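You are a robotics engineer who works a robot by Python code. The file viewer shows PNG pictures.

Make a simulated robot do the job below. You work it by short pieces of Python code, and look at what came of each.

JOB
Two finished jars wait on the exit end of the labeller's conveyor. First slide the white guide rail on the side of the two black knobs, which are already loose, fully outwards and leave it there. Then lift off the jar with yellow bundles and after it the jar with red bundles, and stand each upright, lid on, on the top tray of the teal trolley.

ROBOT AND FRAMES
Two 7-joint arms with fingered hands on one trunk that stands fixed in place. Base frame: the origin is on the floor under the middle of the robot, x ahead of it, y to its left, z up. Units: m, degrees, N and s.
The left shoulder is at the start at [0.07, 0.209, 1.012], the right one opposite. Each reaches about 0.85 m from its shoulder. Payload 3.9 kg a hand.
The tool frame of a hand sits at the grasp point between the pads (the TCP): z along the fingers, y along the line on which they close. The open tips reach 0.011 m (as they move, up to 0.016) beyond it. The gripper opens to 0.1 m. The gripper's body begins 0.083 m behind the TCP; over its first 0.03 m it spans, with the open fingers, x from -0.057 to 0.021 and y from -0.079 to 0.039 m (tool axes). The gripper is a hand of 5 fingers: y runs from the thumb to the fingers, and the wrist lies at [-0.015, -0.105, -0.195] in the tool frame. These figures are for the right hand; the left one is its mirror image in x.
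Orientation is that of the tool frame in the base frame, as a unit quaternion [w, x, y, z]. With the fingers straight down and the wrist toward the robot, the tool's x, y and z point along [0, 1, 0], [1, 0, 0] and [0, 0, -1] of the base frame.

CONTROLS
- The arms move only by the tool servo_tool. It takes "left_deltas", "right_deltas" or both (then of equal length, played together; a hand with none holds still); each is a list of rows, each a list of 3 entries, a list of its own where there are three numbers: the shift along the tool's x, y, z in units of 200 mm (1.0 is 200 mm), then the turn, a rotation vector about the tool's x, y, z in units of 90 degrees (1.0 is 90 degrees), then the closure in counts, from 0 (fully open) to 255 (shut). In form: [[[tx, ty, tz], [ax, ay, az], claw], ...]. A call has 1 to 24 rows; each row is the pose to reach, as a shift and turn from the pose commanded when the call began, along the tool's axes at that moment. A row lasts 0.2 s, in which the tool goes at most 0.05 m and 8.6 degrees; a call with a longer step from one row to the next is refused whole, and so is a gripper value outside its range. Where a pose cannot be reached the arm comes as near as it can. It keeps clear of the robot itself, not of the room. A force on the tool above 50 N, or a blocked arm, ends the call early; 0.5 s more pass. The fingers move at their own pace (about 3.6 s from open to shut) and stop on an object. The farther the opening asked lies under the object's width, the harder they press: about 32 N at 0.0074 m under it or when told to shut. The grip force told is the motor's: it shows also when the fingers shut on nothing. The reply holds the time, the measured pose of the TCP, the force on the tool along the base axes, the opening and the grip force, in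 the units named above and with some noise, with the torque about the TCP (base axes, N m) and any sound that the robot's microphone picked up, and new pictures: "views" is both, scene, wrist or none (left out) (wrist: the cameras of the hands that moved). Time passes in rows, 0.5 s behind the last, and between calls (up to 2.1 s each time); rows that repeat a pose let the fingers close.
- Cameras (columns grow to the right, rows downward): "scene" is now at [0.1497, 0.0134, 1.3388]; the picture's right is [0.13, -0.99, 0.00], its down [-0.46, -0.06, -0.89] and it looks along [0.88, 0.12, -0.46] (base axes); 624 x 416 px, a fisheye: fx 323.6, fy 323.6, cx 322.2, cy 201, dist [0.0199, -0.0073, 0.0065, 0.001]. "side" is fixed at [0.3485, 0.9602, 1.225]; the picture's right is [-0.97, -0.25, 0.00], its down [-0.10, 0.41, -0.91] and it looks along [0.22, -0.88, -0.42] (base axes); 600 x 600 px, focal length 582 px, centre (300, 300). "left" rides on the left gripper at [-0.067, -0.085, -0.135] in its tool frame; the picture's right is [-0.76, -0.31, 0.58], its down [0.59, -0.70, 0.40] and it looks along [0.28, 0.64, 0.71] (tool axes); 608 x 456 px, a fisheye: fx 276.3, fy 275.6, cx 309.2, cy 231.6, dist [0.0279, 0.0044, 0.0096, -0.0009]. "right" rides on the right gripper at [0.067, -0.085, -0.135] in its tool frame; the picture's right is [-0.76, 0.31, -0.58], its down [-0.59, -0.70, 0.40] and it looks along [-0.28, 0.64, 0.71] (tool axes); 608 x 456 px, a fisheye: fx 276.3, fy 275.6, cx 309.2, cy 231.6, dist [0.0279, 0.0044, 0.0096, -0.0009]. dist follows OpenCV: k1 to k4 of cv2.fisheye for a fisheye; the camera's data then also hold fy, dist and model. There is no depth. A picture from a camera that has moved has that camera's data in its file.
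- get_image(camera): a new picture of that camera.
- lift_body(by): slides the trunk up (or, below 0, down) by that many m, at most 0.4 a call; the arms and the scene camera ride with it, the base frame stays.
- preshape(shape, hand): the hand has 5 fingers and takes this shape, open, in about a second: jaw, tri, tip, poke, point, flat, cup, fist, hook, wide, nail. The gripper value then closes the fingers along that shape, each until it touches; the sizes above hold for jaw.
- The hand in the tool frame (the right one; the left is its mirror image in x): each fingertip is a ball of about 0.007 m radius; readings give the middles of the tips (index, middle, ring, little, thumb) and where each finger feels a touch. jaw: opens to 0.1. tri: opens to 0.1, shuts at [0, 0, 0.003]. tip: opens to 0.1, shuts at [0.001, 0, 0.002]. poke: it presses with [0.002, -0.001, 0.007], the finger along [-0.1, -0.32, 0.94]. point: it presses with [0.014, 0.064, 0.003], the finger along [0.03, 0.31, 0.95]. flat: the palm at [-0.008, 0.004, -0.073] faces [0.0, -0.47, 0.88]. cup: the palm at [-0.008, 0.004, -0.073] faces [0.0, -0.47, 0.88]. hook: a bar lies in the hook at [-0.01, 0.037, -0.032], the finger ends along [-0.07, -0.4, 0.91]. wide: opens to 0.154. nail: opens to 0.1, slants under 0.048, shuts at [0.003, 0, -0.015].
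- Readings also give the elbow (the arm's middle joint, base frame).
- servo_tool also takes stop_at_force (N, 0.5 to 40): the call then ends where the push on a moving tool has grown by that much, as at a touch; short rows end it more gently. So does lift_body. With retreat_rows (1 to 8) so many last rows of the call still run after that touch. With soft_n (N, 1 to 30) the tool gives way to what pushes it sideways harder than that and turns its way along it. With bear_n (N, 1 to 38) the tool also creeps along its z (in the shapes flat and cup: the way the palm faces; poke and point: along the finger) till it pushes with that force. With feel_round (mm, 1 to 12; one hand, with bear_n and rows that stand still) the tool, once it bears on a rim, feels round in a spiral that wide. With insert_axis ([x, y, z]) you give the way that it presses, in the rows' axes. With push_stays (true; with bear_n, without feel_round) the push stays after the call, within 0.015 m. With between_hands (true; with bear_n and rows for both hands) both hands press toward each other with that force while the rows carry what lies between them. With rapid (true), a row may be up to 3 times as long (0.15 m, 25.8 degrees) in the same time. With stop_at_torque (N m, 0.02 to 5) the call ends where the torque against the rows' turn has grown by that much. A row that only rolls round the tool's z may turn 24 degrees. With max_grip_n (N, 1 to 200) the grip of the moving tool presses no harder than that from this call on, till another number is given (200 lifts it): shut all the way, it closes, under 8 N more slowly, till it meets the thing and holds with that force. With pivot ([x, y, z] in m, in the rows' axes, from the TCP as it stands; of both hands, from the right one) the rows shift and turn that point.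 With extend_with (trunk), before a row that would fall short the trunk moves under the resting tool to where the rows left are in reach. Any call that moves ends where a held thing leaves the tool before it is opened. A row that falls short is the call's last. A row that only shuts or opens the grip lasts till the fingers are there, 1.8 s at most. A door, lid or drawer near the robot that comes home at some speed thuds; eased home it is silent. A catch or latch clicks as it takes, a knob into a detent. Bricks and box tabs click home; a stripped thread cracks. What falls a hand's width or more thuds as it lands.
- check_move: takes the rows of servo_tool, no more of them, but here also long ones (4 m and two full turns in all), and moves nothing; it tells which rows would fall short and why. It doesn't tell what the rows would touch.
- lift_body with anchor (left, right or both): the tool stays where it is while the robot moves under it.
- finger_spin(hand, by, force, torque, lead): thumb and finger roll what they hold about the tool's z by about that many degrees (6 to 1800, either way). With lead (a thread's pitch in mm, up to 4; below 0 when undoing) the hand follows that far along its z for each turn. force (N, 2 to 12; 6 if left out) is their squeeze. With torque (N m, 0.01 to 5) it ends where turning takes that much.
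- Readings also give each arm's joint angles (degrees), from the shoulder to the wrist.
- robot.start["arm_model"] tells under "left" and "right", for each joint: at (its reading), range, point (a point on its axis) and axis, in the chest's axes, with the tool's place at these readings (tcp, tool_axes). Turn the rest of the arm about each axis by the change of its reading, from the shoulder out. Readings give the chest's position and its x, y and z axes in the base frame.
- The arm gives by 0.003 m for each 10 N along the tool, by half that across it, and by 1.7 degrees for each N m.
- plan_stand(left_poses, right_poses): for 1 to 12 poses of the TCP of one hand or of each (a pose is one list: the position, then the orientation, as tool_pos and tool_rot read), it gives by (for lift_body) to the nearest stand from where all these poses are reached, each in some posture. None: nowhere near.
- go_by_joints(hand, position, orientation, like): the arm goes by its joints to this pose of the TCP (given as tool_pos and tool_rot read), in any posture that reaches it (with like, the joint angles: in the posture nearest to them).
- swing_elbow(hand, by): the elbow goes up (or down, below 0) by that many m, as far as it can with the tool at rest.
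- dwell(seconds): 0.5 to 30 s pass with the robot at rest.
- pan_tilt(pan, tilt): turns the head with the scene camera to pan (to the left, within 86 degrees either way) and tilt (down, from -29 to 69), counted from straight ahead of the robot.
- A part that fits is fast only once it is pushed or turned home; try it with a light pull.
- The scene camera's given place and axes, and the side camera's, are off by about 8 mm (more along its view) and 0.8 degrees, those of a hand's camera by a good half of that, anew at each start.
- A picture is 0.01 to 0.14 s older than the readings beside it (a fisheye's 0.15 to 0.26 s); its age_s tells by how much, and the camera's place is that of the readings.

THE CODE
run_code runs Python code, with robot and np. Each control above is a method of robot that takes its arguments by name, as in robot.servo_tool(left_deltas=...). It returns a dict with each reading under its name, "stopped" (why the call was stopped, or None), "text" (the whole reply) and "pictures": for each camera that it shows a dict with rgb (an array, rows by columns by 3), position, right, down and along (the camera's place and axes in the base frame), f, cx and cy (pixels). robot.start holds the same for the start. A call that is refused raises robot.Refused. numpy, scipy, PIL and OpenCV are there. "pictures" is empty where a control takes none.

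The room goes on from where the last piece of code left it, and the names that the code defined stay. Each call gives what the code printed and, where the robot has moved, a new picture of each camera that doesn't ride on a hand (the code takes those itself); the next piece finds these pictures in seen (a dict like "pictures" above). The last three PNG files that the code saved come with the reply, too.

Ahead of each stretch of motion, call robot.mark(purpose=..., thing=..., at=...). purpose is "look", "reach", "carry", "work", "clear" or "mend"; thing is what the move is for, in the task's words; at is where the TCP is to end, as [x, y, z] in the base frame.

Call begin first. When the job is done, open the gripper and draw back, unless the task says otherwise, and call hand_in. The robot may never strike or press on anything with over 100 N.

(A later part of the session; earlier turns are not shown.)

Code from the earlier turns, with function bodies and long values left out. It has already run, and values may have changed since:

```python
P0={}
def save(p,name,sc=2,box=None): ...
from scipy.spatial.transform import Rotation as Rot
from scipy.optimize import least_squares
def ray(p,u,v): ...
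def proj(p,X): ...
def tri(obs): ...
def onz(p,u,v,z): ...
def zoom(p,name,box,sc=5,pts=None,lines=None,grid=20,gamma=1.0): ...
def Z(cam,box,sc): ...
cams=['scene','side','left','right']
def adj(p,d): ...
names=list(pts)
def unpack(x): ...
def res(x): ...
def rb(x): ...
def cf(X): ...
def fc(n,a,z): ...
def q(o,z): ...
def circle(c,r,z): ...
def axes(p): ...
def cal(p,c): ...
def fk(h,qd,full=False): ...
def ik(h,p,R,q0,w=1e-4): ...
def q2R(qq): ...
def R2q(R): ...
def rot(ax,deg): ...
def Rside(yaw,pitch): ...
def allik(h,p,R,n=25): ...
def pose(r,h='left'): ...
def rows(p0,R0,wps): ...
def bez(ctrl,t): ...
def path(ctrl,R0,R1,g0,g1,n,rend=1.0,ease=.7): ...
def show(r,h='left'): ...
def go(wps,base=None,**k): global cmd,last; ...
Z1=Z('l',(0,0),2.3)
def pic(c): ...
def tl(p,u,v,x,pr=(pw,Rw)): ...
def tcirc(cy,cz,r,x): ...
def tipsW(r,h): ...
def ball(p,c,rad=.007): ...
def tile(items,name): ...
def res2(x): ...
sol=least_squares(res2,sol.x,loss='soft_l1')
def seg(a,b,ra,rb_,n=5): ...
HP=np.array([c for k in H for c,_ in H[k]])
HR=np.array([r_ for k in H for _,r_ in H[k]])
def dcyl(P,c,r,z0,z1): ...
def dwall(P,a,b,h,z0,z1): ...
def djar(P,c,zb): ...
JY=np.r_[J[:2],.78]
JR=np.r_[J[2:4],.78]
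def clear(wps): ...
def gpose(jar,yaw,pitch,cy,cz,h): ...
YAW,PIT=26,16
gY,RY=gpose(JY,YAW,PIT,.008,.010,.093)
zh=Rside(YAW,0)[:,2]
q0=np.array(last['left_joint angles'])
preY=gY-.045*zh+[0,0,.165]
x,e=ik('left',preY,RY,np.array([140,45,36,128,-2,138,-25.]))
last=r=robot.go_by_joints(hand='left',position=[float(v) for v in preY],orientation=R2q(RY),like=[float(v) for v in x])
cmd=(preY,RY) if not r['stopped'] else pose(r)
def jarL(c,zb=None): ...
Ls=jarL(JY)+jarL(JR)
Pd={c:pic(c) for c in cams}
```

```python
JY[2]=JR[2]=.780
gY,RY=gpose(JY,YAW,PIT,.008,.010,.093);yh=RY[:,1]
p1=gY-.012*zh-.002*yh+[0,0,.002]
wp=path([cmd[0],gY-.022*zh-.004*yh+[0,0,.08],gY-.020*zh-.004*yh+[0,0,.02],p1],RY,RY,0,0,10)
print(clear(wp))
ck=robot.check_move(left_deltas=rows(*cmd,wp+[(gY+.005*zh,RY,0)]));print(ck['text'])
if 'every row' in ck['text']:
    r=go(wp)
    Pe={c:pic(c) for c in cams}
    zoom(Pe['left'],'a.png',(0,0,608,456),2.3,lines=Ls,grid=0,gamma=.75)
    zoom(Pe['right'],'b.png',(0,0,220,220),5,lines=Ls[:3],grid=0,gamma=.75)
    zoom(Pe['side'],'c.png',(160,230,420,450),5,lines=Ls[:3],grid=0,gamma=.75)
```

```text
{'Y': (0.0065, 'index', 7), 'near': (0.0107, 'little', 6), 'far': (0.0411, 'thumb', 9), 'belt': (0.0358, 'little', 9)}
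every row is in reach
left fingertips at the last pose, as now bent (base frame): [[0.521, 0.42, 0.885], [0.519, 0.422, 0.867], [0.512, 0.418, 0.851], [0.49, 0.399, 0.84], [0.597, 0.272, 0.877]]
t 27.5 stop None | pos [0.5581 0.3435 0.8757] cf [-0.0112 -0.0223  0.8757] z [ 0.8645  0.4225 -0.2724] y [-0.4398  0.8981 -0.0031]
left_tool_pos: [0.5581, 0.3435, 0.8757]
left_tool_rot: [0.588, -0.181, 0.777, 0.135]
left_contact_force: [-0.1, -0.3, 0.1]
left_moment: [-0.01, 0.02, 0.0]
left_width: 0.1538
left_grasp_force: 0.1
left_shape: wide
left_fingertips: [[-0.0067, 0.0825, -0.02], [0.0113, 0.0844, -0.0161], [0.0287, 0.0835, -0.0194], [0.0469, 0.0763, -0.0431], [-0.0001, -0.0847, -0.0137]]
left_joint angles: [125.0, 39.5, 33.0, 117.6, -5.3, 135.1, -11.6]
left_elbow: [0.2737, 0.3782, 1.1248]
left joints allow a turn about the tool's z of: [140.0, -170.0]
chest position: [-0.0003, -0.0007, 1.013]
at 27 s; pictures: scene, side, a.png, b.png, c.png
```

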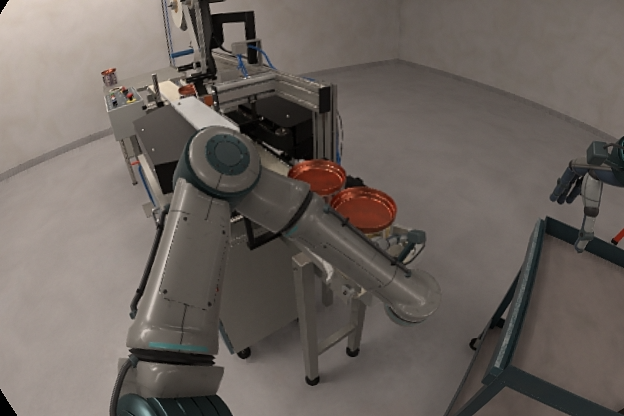

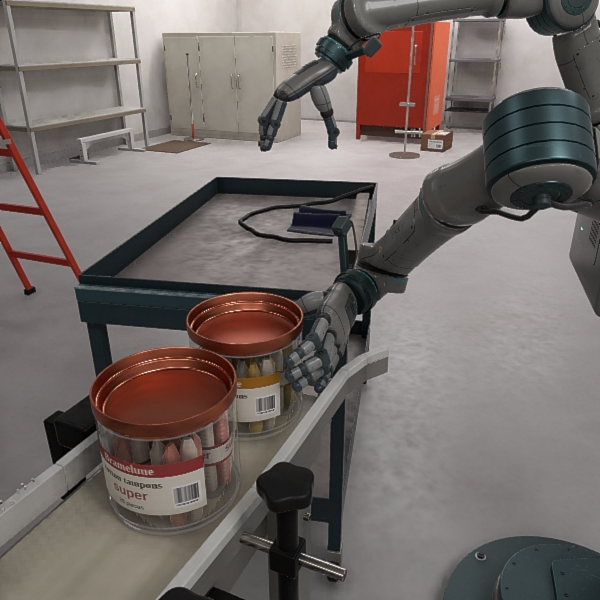

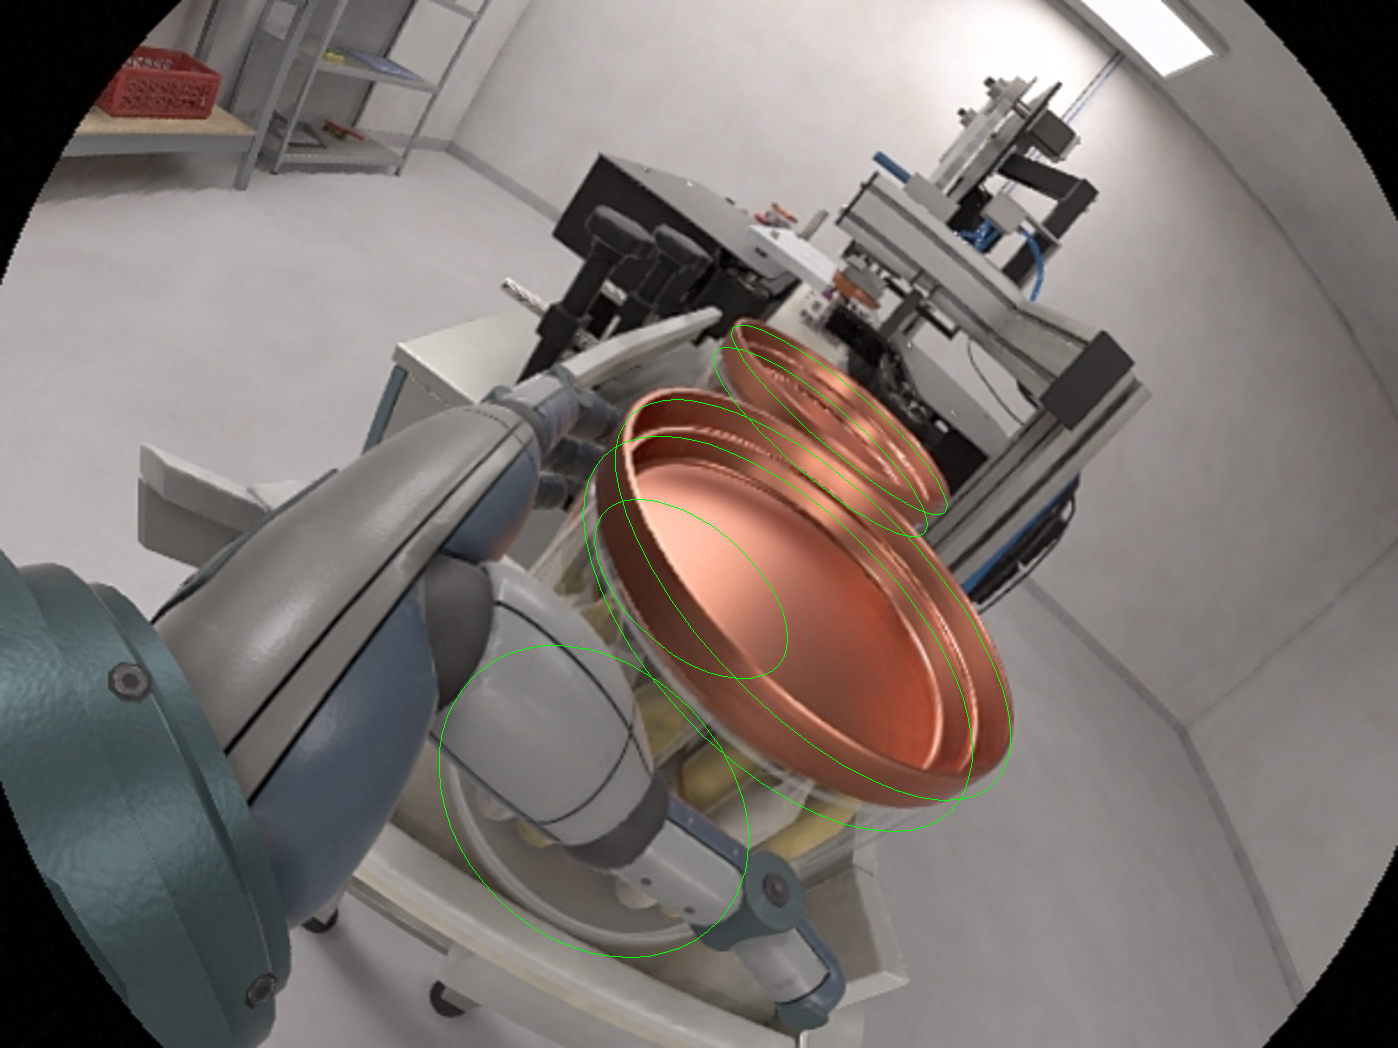

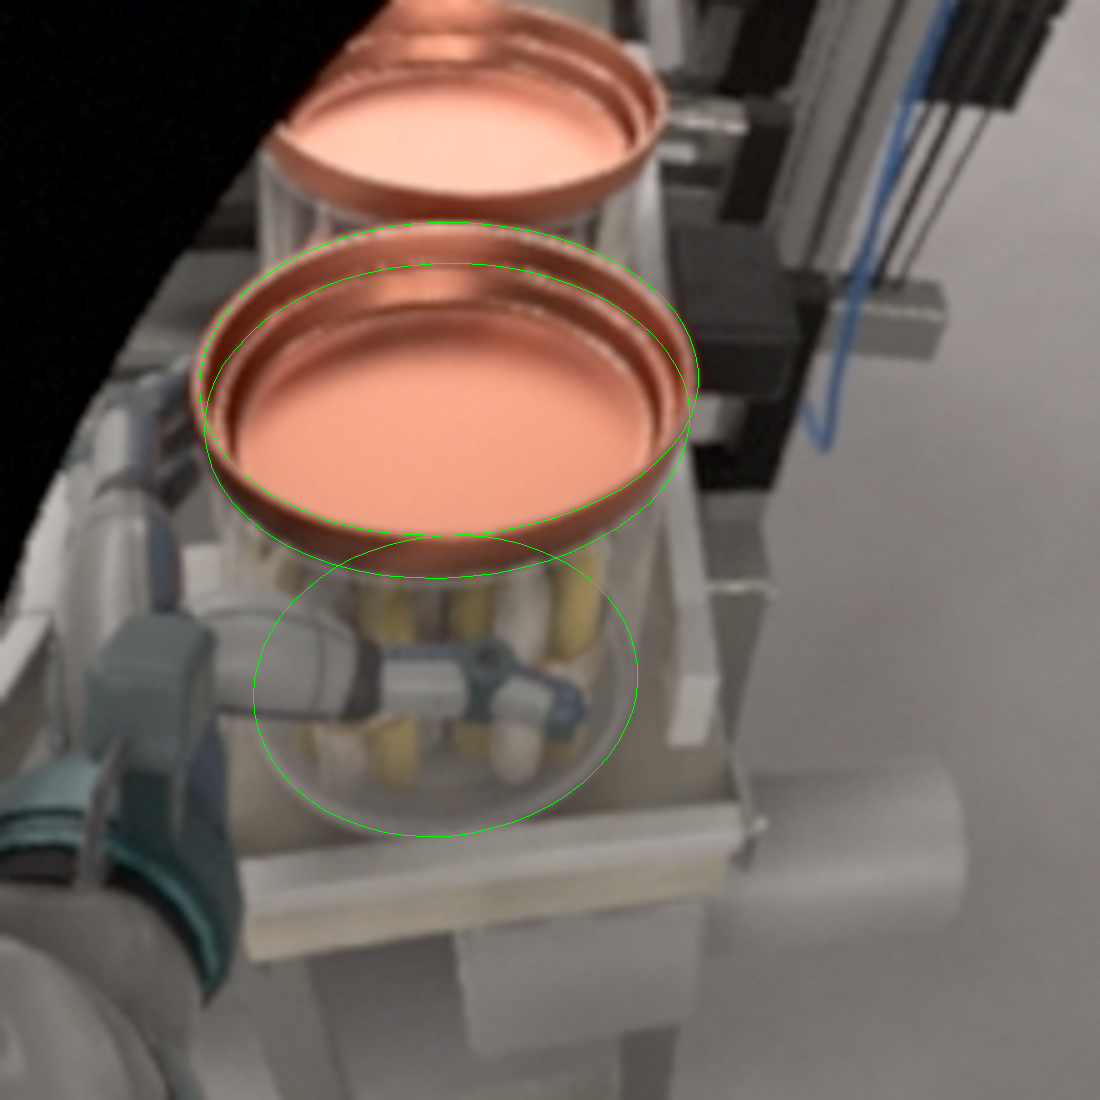

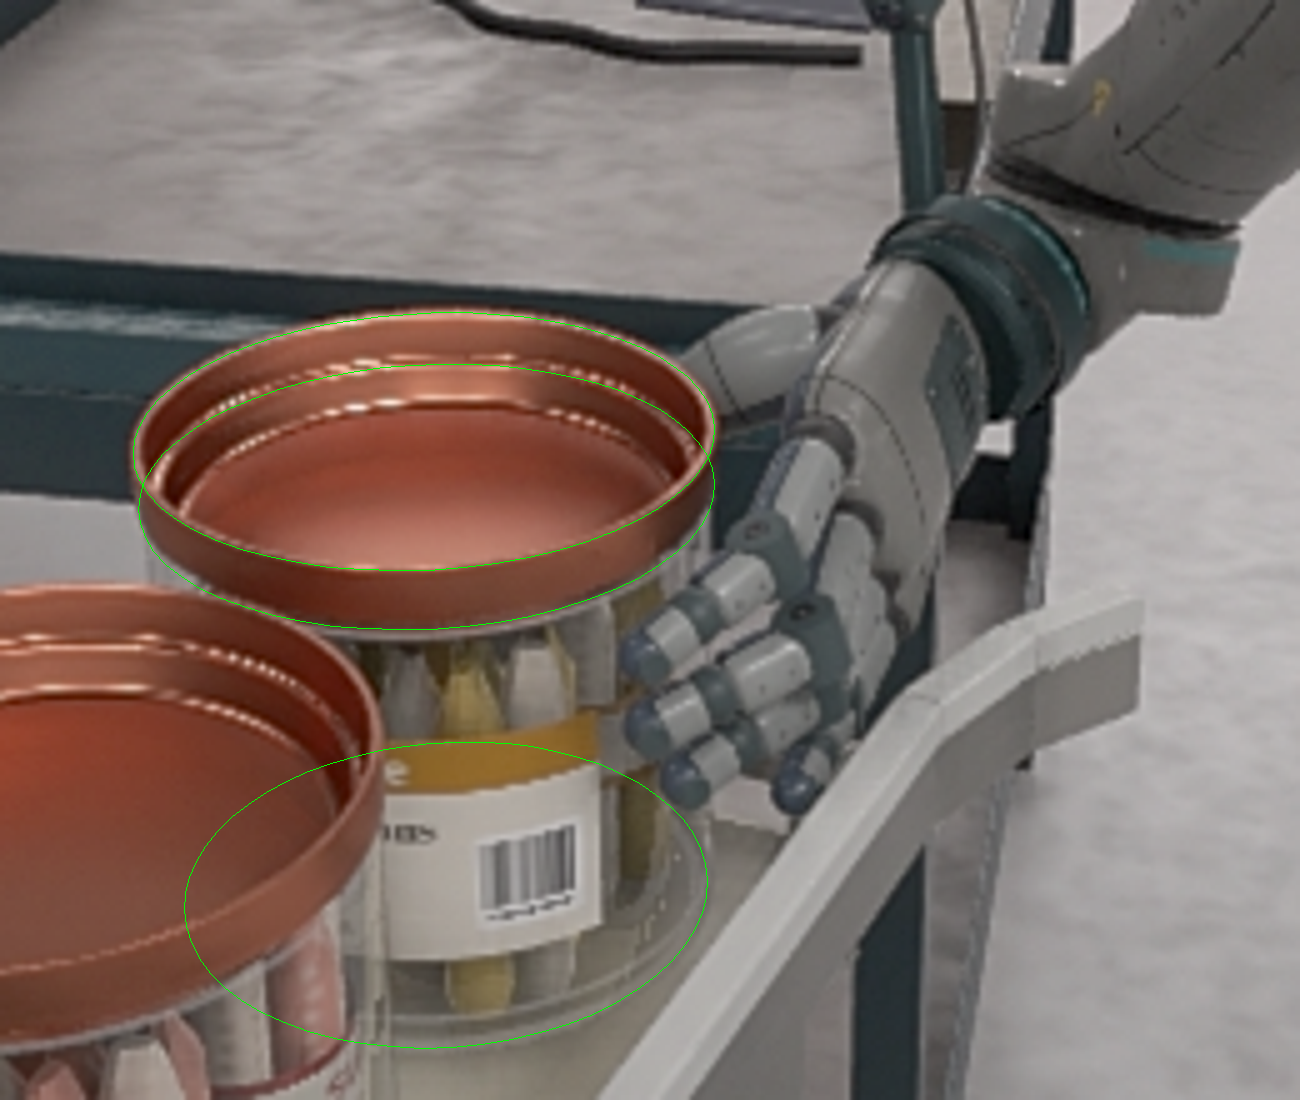

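```python
rawE=robot.get_image(camera='left')['pictures']['left'];rE=last
lidE=[Z1(*xy)[1:] for xy in [(622,440),(640,400),(685,388),(760,410),(860,480),(950,575),(1000,660),(1013,715),(995,762),(950,780),(880,762),(800,712),(720,632),(660,545),(632,490)]]
botE=[Z1(*xy)[1:] for xy in [(448,790),(475,865),(530,920),(600,946),(660,945)]]
def fitlid(p,uv,x0):
    s_=least_squares(lambda x:[np.hypot(*(onz(p,u,v,x[2])[:2]-x[:2]))-.070 for u,v in uv],x0);return s_.x,np.std(s_.fun)
print(fitlid(Pe['left'],lidE,[.573,.363,.914]))
TE=tipsW(rE,'left');print(proj(Pe['left'],TE)*2.3+1.15)
def res3(x):
    C_,X_,J_=unpack(x);d=x[12:18];M=axes(rawE)@axes(P0['left']).T
    p=adj(rawE,np.r_[M@d[:3],M@d[3:]])
    e=[(np.hypot(*(onz(p,u,v,J_[4])[:2]-J_[:2]))-J_[5])/.001 for u,v in lidE]
    return np.r_[res2(x),e,(proj(p,TE[4])[0]-Z1(815,993)[1:]),(proj(p,TE[0])[0]-Z1(617,430)[1:])]
sol=least_squares(res3,sol.x,loss='soft_l1')
C,X,J=unpack(sol.x);W=dict(zip(names,X));CAL=dict(zip(cams,sol.x[:24].reshape(4,6)))
CALc={c:np.r_[axes(P0[c]).T@CAL[c][:3],axes(P0[c]).T@CAL[c][3:]] for c in cams}
print(J,CAL,np.round(sol.fun[-53:],1))
Pe['left']=cal(rawE,'left');print(fitlid(Pe['left'],lidE,[.573,.363,.914]))
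print(least_squares(lambda x:[np.hypot(*(onz(Pe['left'],u,v,x[0])[:2]-J[:2]))-.068 for u,v in botE],[.78]).x)
for n in names[15:]:print(n,W[n])
```

```text
(array([0.5725, 0.3669, 0.9157]), np.float64(0.0007151403791758321))
[[614.5053 436.897 ]
 [583.7861 472.7663]
 [543.3906 501.466 ]
 [458.2945 519.6733]
 [809.6368 997.1384]]
[0.5721 0.3645 0.6004 0.5206 0.9148 0.0697] {'scene': array([ 0.0038,  0.0063, -0.0057,  0.0065,  0.006 , -0.0019]), 'side': array([ 0.0025, -0.0025,  0.0007, -0.0012, -0.0033,  0.    ]), 'left': array([ 0.0031, -0.0018,  0.0007, -0.0032,  0.0036, -0.003 ]), 'right': array([ 0.0062, -0.0028, -0.0033, -0.005 ,  0.0009, -0.0052])} [ 1.  -1.9  2.2 -1.8  2.  -3.2  0.  -0.5 -0.7  0.7 -0.5  0.7  0.4  1.1
  1.8 -0.5 -0.4 -0.2 -0.4 -0.1 -0.1  0.1 -0.6  1.7  0.1  0.3  0.6  0.2
  0.9  0.3  0.  -0.2  1.5  0.2 -0.1 -0.3  0.2  1.7 -0.6  0.2  0.3 -0.8
 -2.3 -1.2 -0.2  0.4 -0.3 -1.1 -0.4 -0.5  0.2  0.2  1.2]
(array([0.5724, 0.3661, 0.9144]), np.float64(0.000728740231706996))
[0.7837]
T_fl [ 1.0694 -0.007   0.7724]
T_nl [ 0.5129 -0.0411  0.7743]
T_fr [ 1.1386 -0.933   0.7665]
T_fr_b [ 1.1401 -0.9428  0.7076]
cord [ 0.6353 -0.4947  0.718 ]
cloth1 [ 0.7792 -0.5633  0.7157]
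cloth2 [ 0.6408 -0.5501  0.7133]
ang [ 0.5769 -0.3514  0.7476]
corner [5.0297 2.7861 0.2497]
at 27 s; pictures: none, as the robot has not moved
```

```python
JY=np.array([.5724,.3655,.781]);JR=np.array([.6006,.5214,.781]);O=np.array([JY[0],JY[1],0])
gY,RY=gpose(JY,YAW,PIT,.008,.007,.091)
wp=path([cmd[0],gY],RY,RY,0,0,5,ease=0)
r=go(wp,stop_at_force=3)
pG=cmd[0]
r=go([(pG,cmd[1],255)],max_grip_n=16)
Pf={c:pic(c) for c in cams};Ls=jarL(JY)+jarL(JR)
zoom(Pf['left'],'a.png',(0,0,608,456),2.3,lines=Ls[:3],grid=0,gamma=.75)
zoom(Pf['right'],'b.png',(0,0,220,220),5,lines=Ls[:3],grid=0,gamma=.75)
zoom(Pf['side'],'c.png',(160,230,420,450),5,lines=Ls[:3],grid=0,gamma=.75)
```

```text
t 28.8 stop None | pos [0.568  0.355  0.8719] cf [-0.0024 -0.0111  0.8719] z [ 0.8645  0.4225 -0.2724] y [-0.4398  0.8981 -0.0031]
left_tool_pos: [0.568, 0.355, 0.8719]
left_tool_rot: [0.588, -0.181, 0.777, 0.135]
left_contact_force: [-0.5, -0.8, -0.5]
left_moment: [-0.01, 0.02, 0.02]
left_width: 0.1539
left_grasp_force: 0.0
left_shape: wide
left_fingertips: [[-0.0067, 0.0825, -0.02], [0.0113, 0.0844, -0.0161], [0.0287, 0.0835, -0.0194], [0.0469, 0.0763, -0.0431], [-0.0001, -0.0847, -0.0137]]
left_touch: [-, -, -, -, [0.0021, -0.0378, -0.0449]]
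left_joint angles: [123.6, 40.6, 33.3, 115.0, -5.5, 132.3, -11.6]
left_elbow: [0.274, 0.3857, 1.1179]
left joints allow a turn about the tool's z of: [150.0, -160.0]
chest position: [-0.0003, -0.0007, 1.013]
t 30.1 stop None | pos [0.5679 0.3553 0.8725] cf [-0.0026 -0.0108  0.8725] z [ 0.8645  0.4225 -0.2724] y [-0.4398  0.8981 -0.0031]
left_tool_pos: [0.5679, 0.3553, 0.8725]
left_tool_rot: [0.588, -0.181, 0.777, 0.135]
left_contact_force: [-1.6, -0.4, 0.3]
left_mean force: [-0.94, -0.3, 0.27]
left_moment: [0.03, 0.0, 0.07]
left_width: 0.1432
left_grasp_force: 4.8
left_shape: wide
left_fingertips: [[-0.0066, 0.0753, -0.0142], [0.0112, 0.0765, -0.0086], [0.0278, 0.0743, -0.01], [0.0444, 0.0661, -0.031], [0.0005, -0.0812, -0.012]]
left_touch: [[-0.0082, 0.0698, -0.015], [0.0101, 0.0706, -0.0075], [0.0269, 0.0689, -0.0066], -, [-0.0009, -0.05, -0.029]]
left_joint angles: [123.7, 40.6, 33.2, 115.1, -5.4, 132.4, -11.6]
left_elbow: [0.274, 0.3857, 1.1179]
left joints allow a turn about the tool's z of: [150.0, -160.0]
chest position: [-0.0006, -0.0007, 1.013]
at 30 s; pictures: scene, side, a.png, b.png, c.png
```

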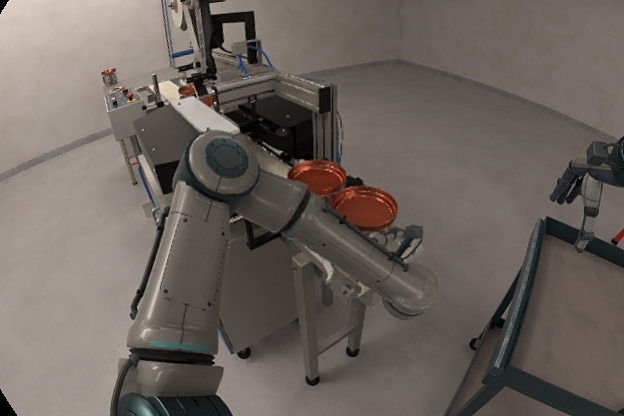

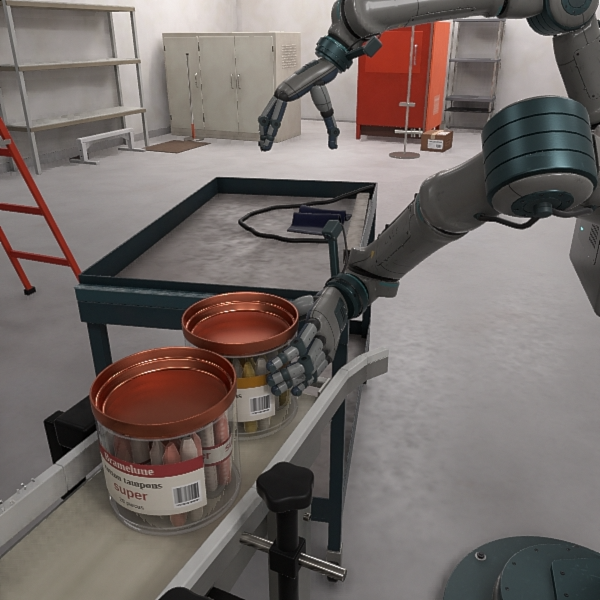

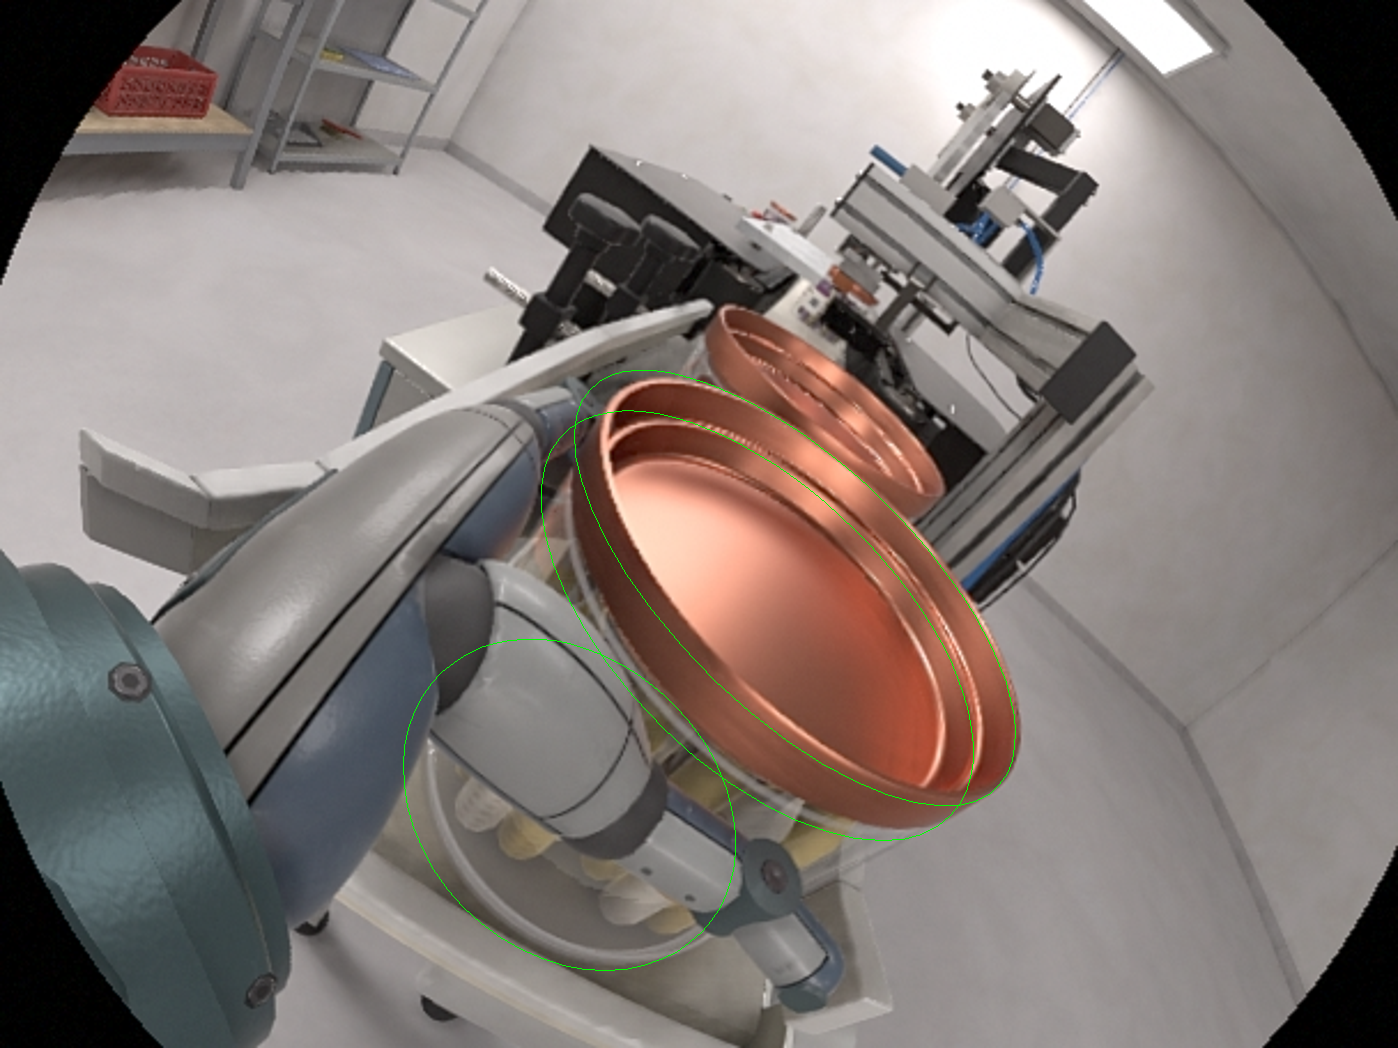

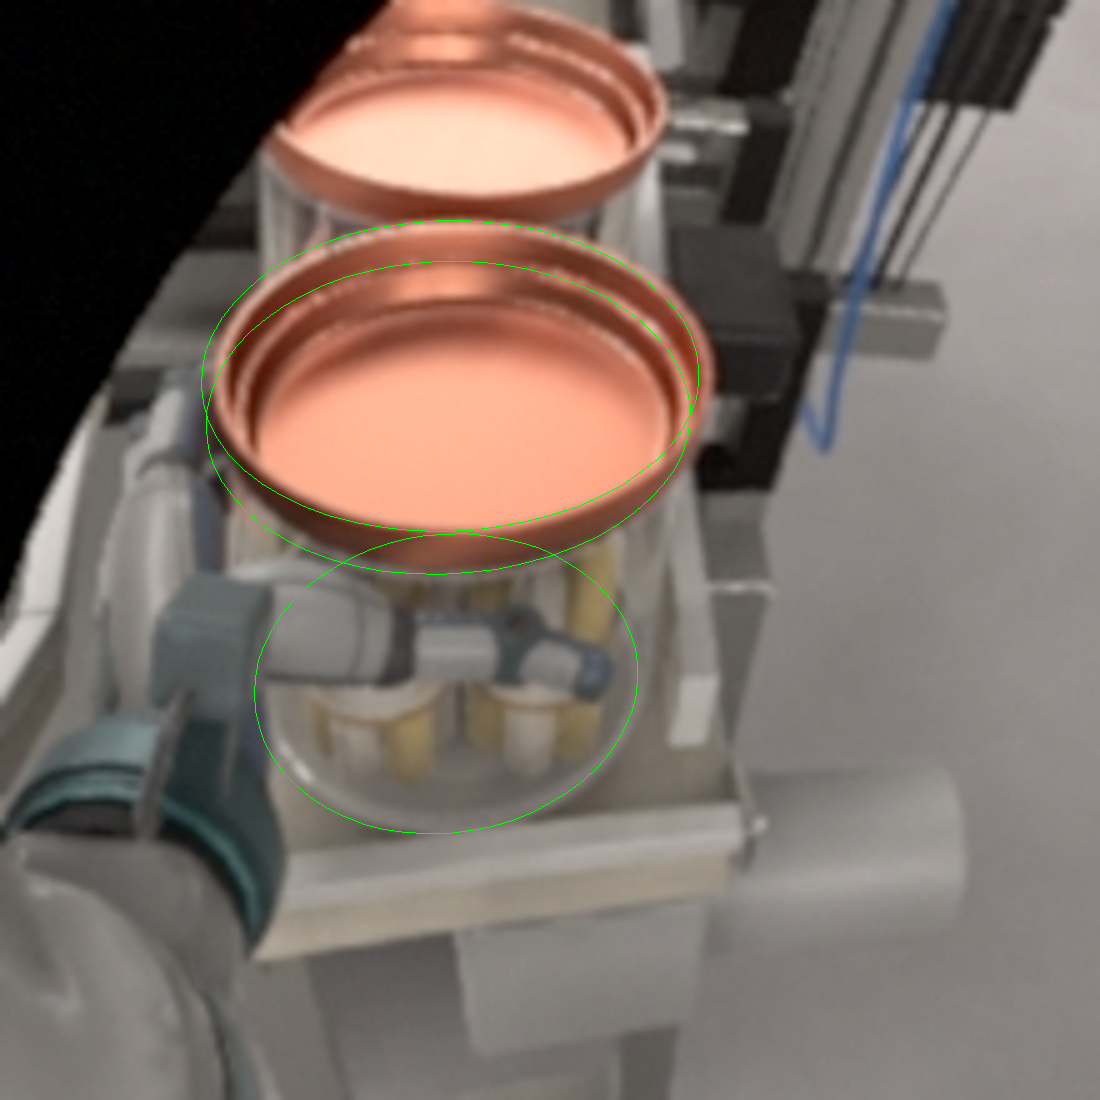

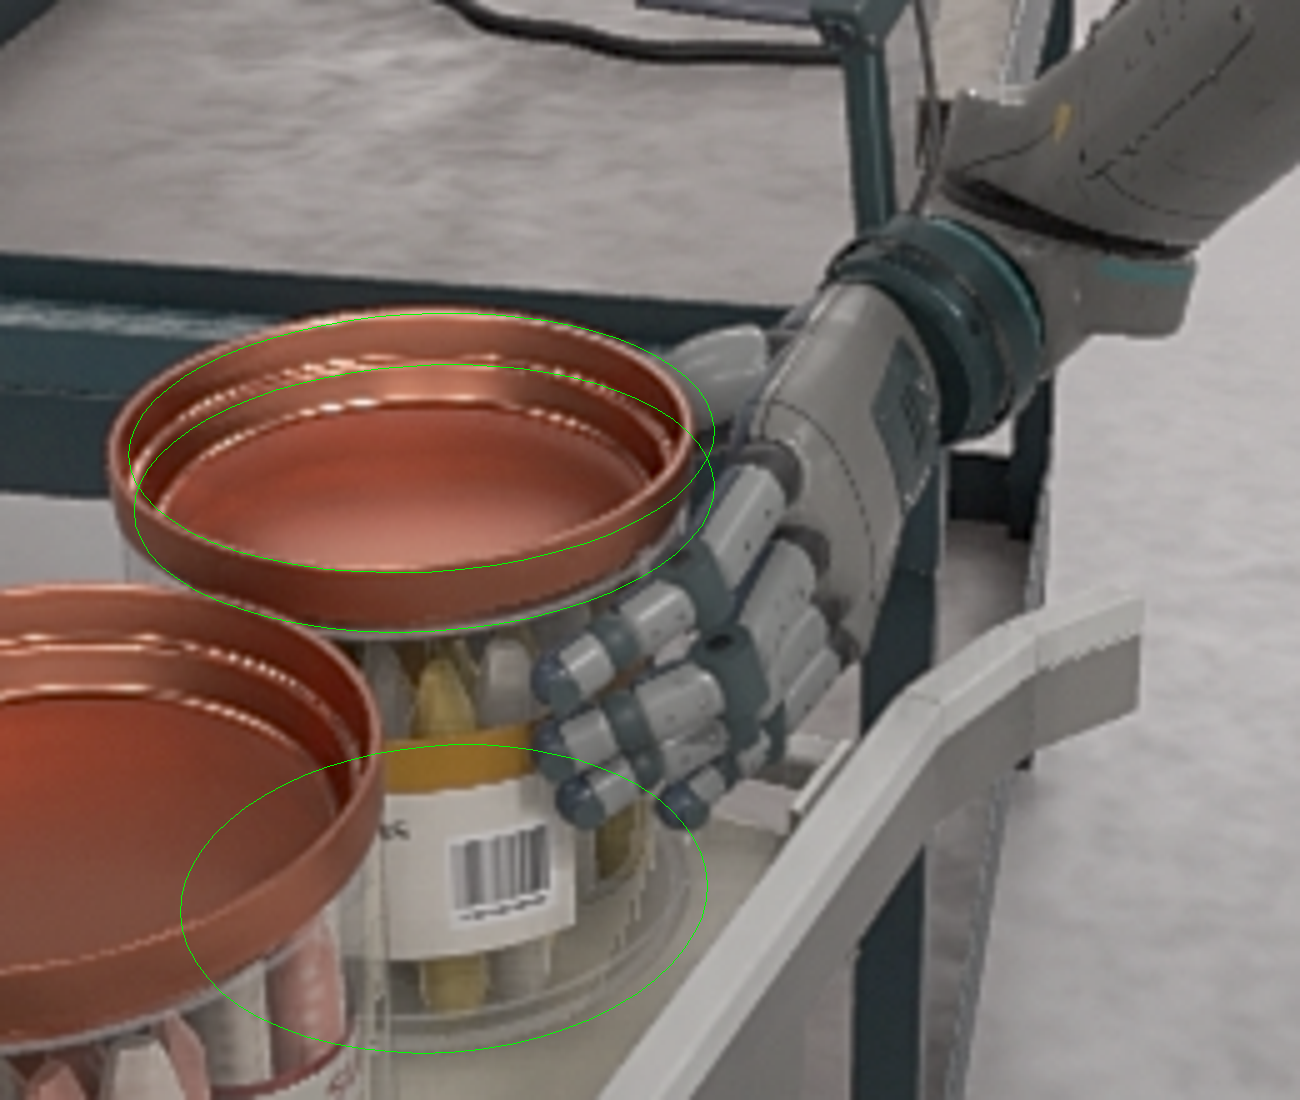

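```python
last=r=robot.dwell(seconds=.5);show(r)
```

```text
t 30.6 stop None | pos [0.5676 0.3553 0.8727] cf [-0.0029 -0.0109  0.8727] z [ 0.8634  0.424  -0.2735] y [-0.4411  0.8974 -0.0012]
left_tool_pos: [0.5676, 0.3553, 0.8727]
left_tool_rot: [0.587, -0.181, 0.777, 0.136]
left_contact_force: [-2.3, 1.0, 1.4]
left_mean force: [-2.24, 0.23, 0.5]
left_moment: [0.04, 0.08, 0.07]
left_width: 0.1426
left_grasp_force: 4.9
left_shape: wide
left_fingertips: [[-0.0059, 0.0756, -0.014], [0.011, 0.0754, -0.0102], [0.0279, 0.0735, -0.0104], [0.0446, 0.0659, -0.0294], [0.0004, -0.0817, -0.01]]
left_touch: [[-0.0071, 0.0685, -0.0149], [0.0113, 0.07, -0.0081], [0.0268, 0.0679, -0.0068], -, [0.0001, -0.0501, -0.0285]]
left_joint angles: [123.7, 40.5, 33.2, 115.1, -5.4, 132.5, -11.6]
left_elbow: [0.2751, 0.3848, 1.119]
chest position: [-0.0007, -0.0007, 1.013]
at 31 s; pictures: scene, side
```

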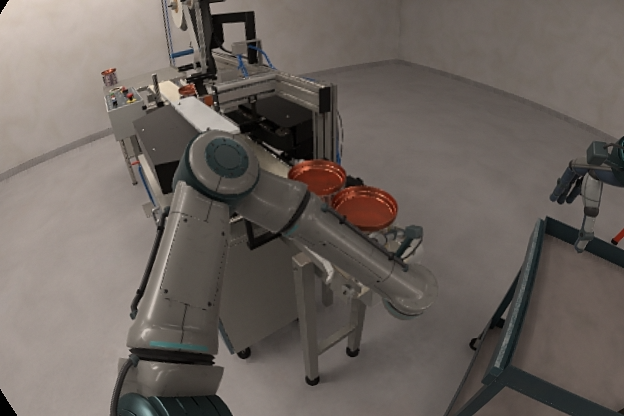

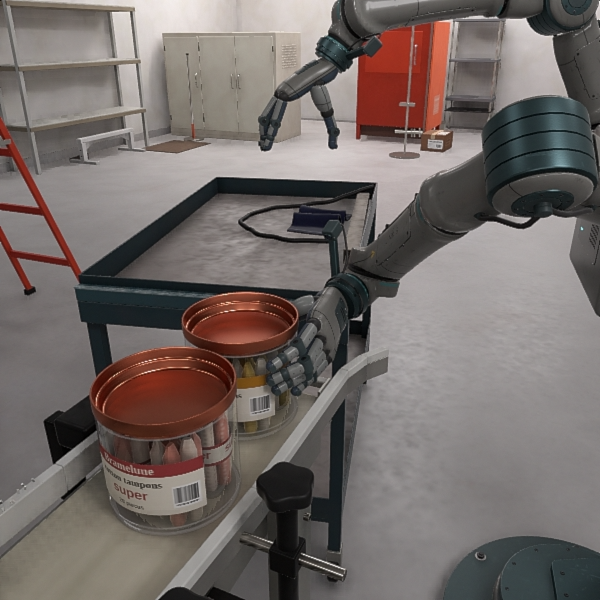

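```python
p1,R1=pose(last)
JY=p1+.0055*yh+.0118*zh;JY[2]=.781;print(JY,cf(JY))
g2,_=gpose(JY,YAW,PIT,.0165,.008,.091)
robot.mark(purpose="mend",thing="jar with yellow bundles",at=[float(v) for v in g2])
wp=[(cmd[0],RY,0)]+path([cmd[0],g2],RY,RY,0,0,5,ease=0)
r=go(wp,stop_at_force=4)
```

```text
[0.5758 0.3654 0.781 ] [0.0034 0.0005 0.781 ]
t 32.7 stop None | pos [0.575  0.3476 0.8728] cf [ 0.0058 -0.0171  0.8728] z [ 0.8632  0.4236 -0.2747] y [-0.4408  0.8976 -0.0009]
left_tool_pos: [0.575, 0.3476, 0.8728]
left_tool_rot: [0.587, -0.181, 0.778, 0.136]
left_contact_force: [-1.9, 0.6, -0.2]
left_moment: [0.0, -0.01, 0.05]
left_width: 0.154
left_grasp_force: 0.0
left_shape: wide
left_fingertips: [[-0.0058, 0.084, -0.0226], [0.0117, 0.0843, -0.0163], [0.0274, 0.0838, -0.0185], [0.0467, 0.0768, -0.0442], [0.0004, -0.0849, -0.0135]]
left_touch: [[-0.0081, 0.0689, -0.0339], -, -, -, -]
left_joint angles: [122.4, 39.0, 34.5, 113.4, -4.6, 132.4, -11.7]
left_elbow: [0.2799, 0.3765, 1.1158]
left joints allow a turn about the tool's z of: [150.0, -160.0]
chest position: [-0.0007, -0.0006, 1.013]
at 33 s; pictures: scene, side
```

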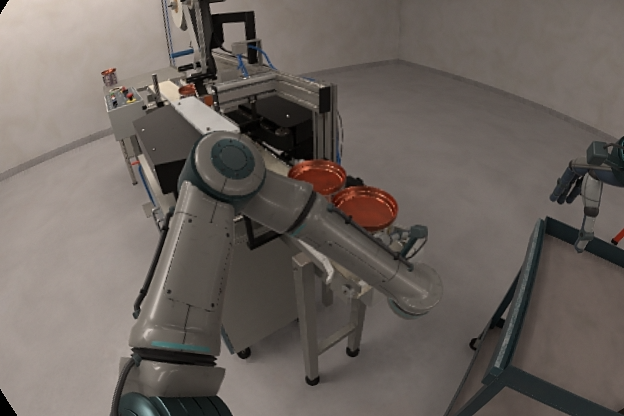

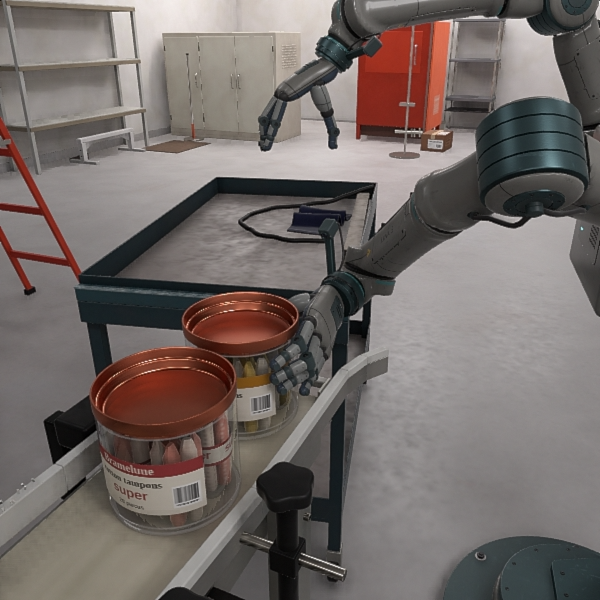

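```python
r=go([(cmd[0],cmd[1],255)]*3,max_grip_n=16)
Pf={c:pic(c) for c in cams};Ls=jarL(JY)+jarL(JR)
zoom(Pf['left'],'a.png',(0,0,608,456),2.3,lines=Ls[:3],grid=0,gamma=.75)
zoom(Pf['right'],'b.png',(0,0,220,220),5,lines=Ls[:3],grid=0,gamma=.75)
zoom(Pf['side'],'c.png',(160,230,420,450),5,lines=Ls[:3],grid=0,gamma=.75)
```

```text
t 34.8 stop None | pos [0.5748 0.3474 0.872 ] cf [ 0.0056 -0.0174  0.872 ] z [ 0.8634  0.424  -0.2735] y [-0.4411  0.8974 -0.0012]
left_tool_pos: [0.5748, 0.3474, 0.872]
left_tool_rot: [0.587, -0.181, 0.777, 0.136]
left_contact_force: [-3.0, 0.8, -0.6]
left_mean force: [-2.78, 0.81, 0.14]
left_moment: [0.02, -0.01, 0.08]
left_width: 0.1445
left_grasp_force: 5.2
left_shape: wide
left_fingertips: [[-0.0061, 0.0836, -0.0211], [0.0114, 0.083, -0.0156], [0.0266, 0.0812, -0.0161], [0.0465, 0.0727, -0.0371], [0.0002, -0.0733, -0.006]]
left_touch: [[-0.008, 0.0685, -0.0344], [0.0106, 0.0767, -0.0143], [0.026, 0.0752, -0.0127], -, [0.0002, -0.0463, -0.0223]]
left_joint angles: [122.5, 38.9, 34.5, 113.5, -4.5, 132.7, -11.7]
left_elbow: [0.2799, 0.3765, 1.1158]
left joints allow a turn about the tool's z of: [150.0, -160.0]
chest position: [-0.0008, -0.0006, 1.013]
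at 35 s; pictures: scene, side, a.png, b.png, c.png
```

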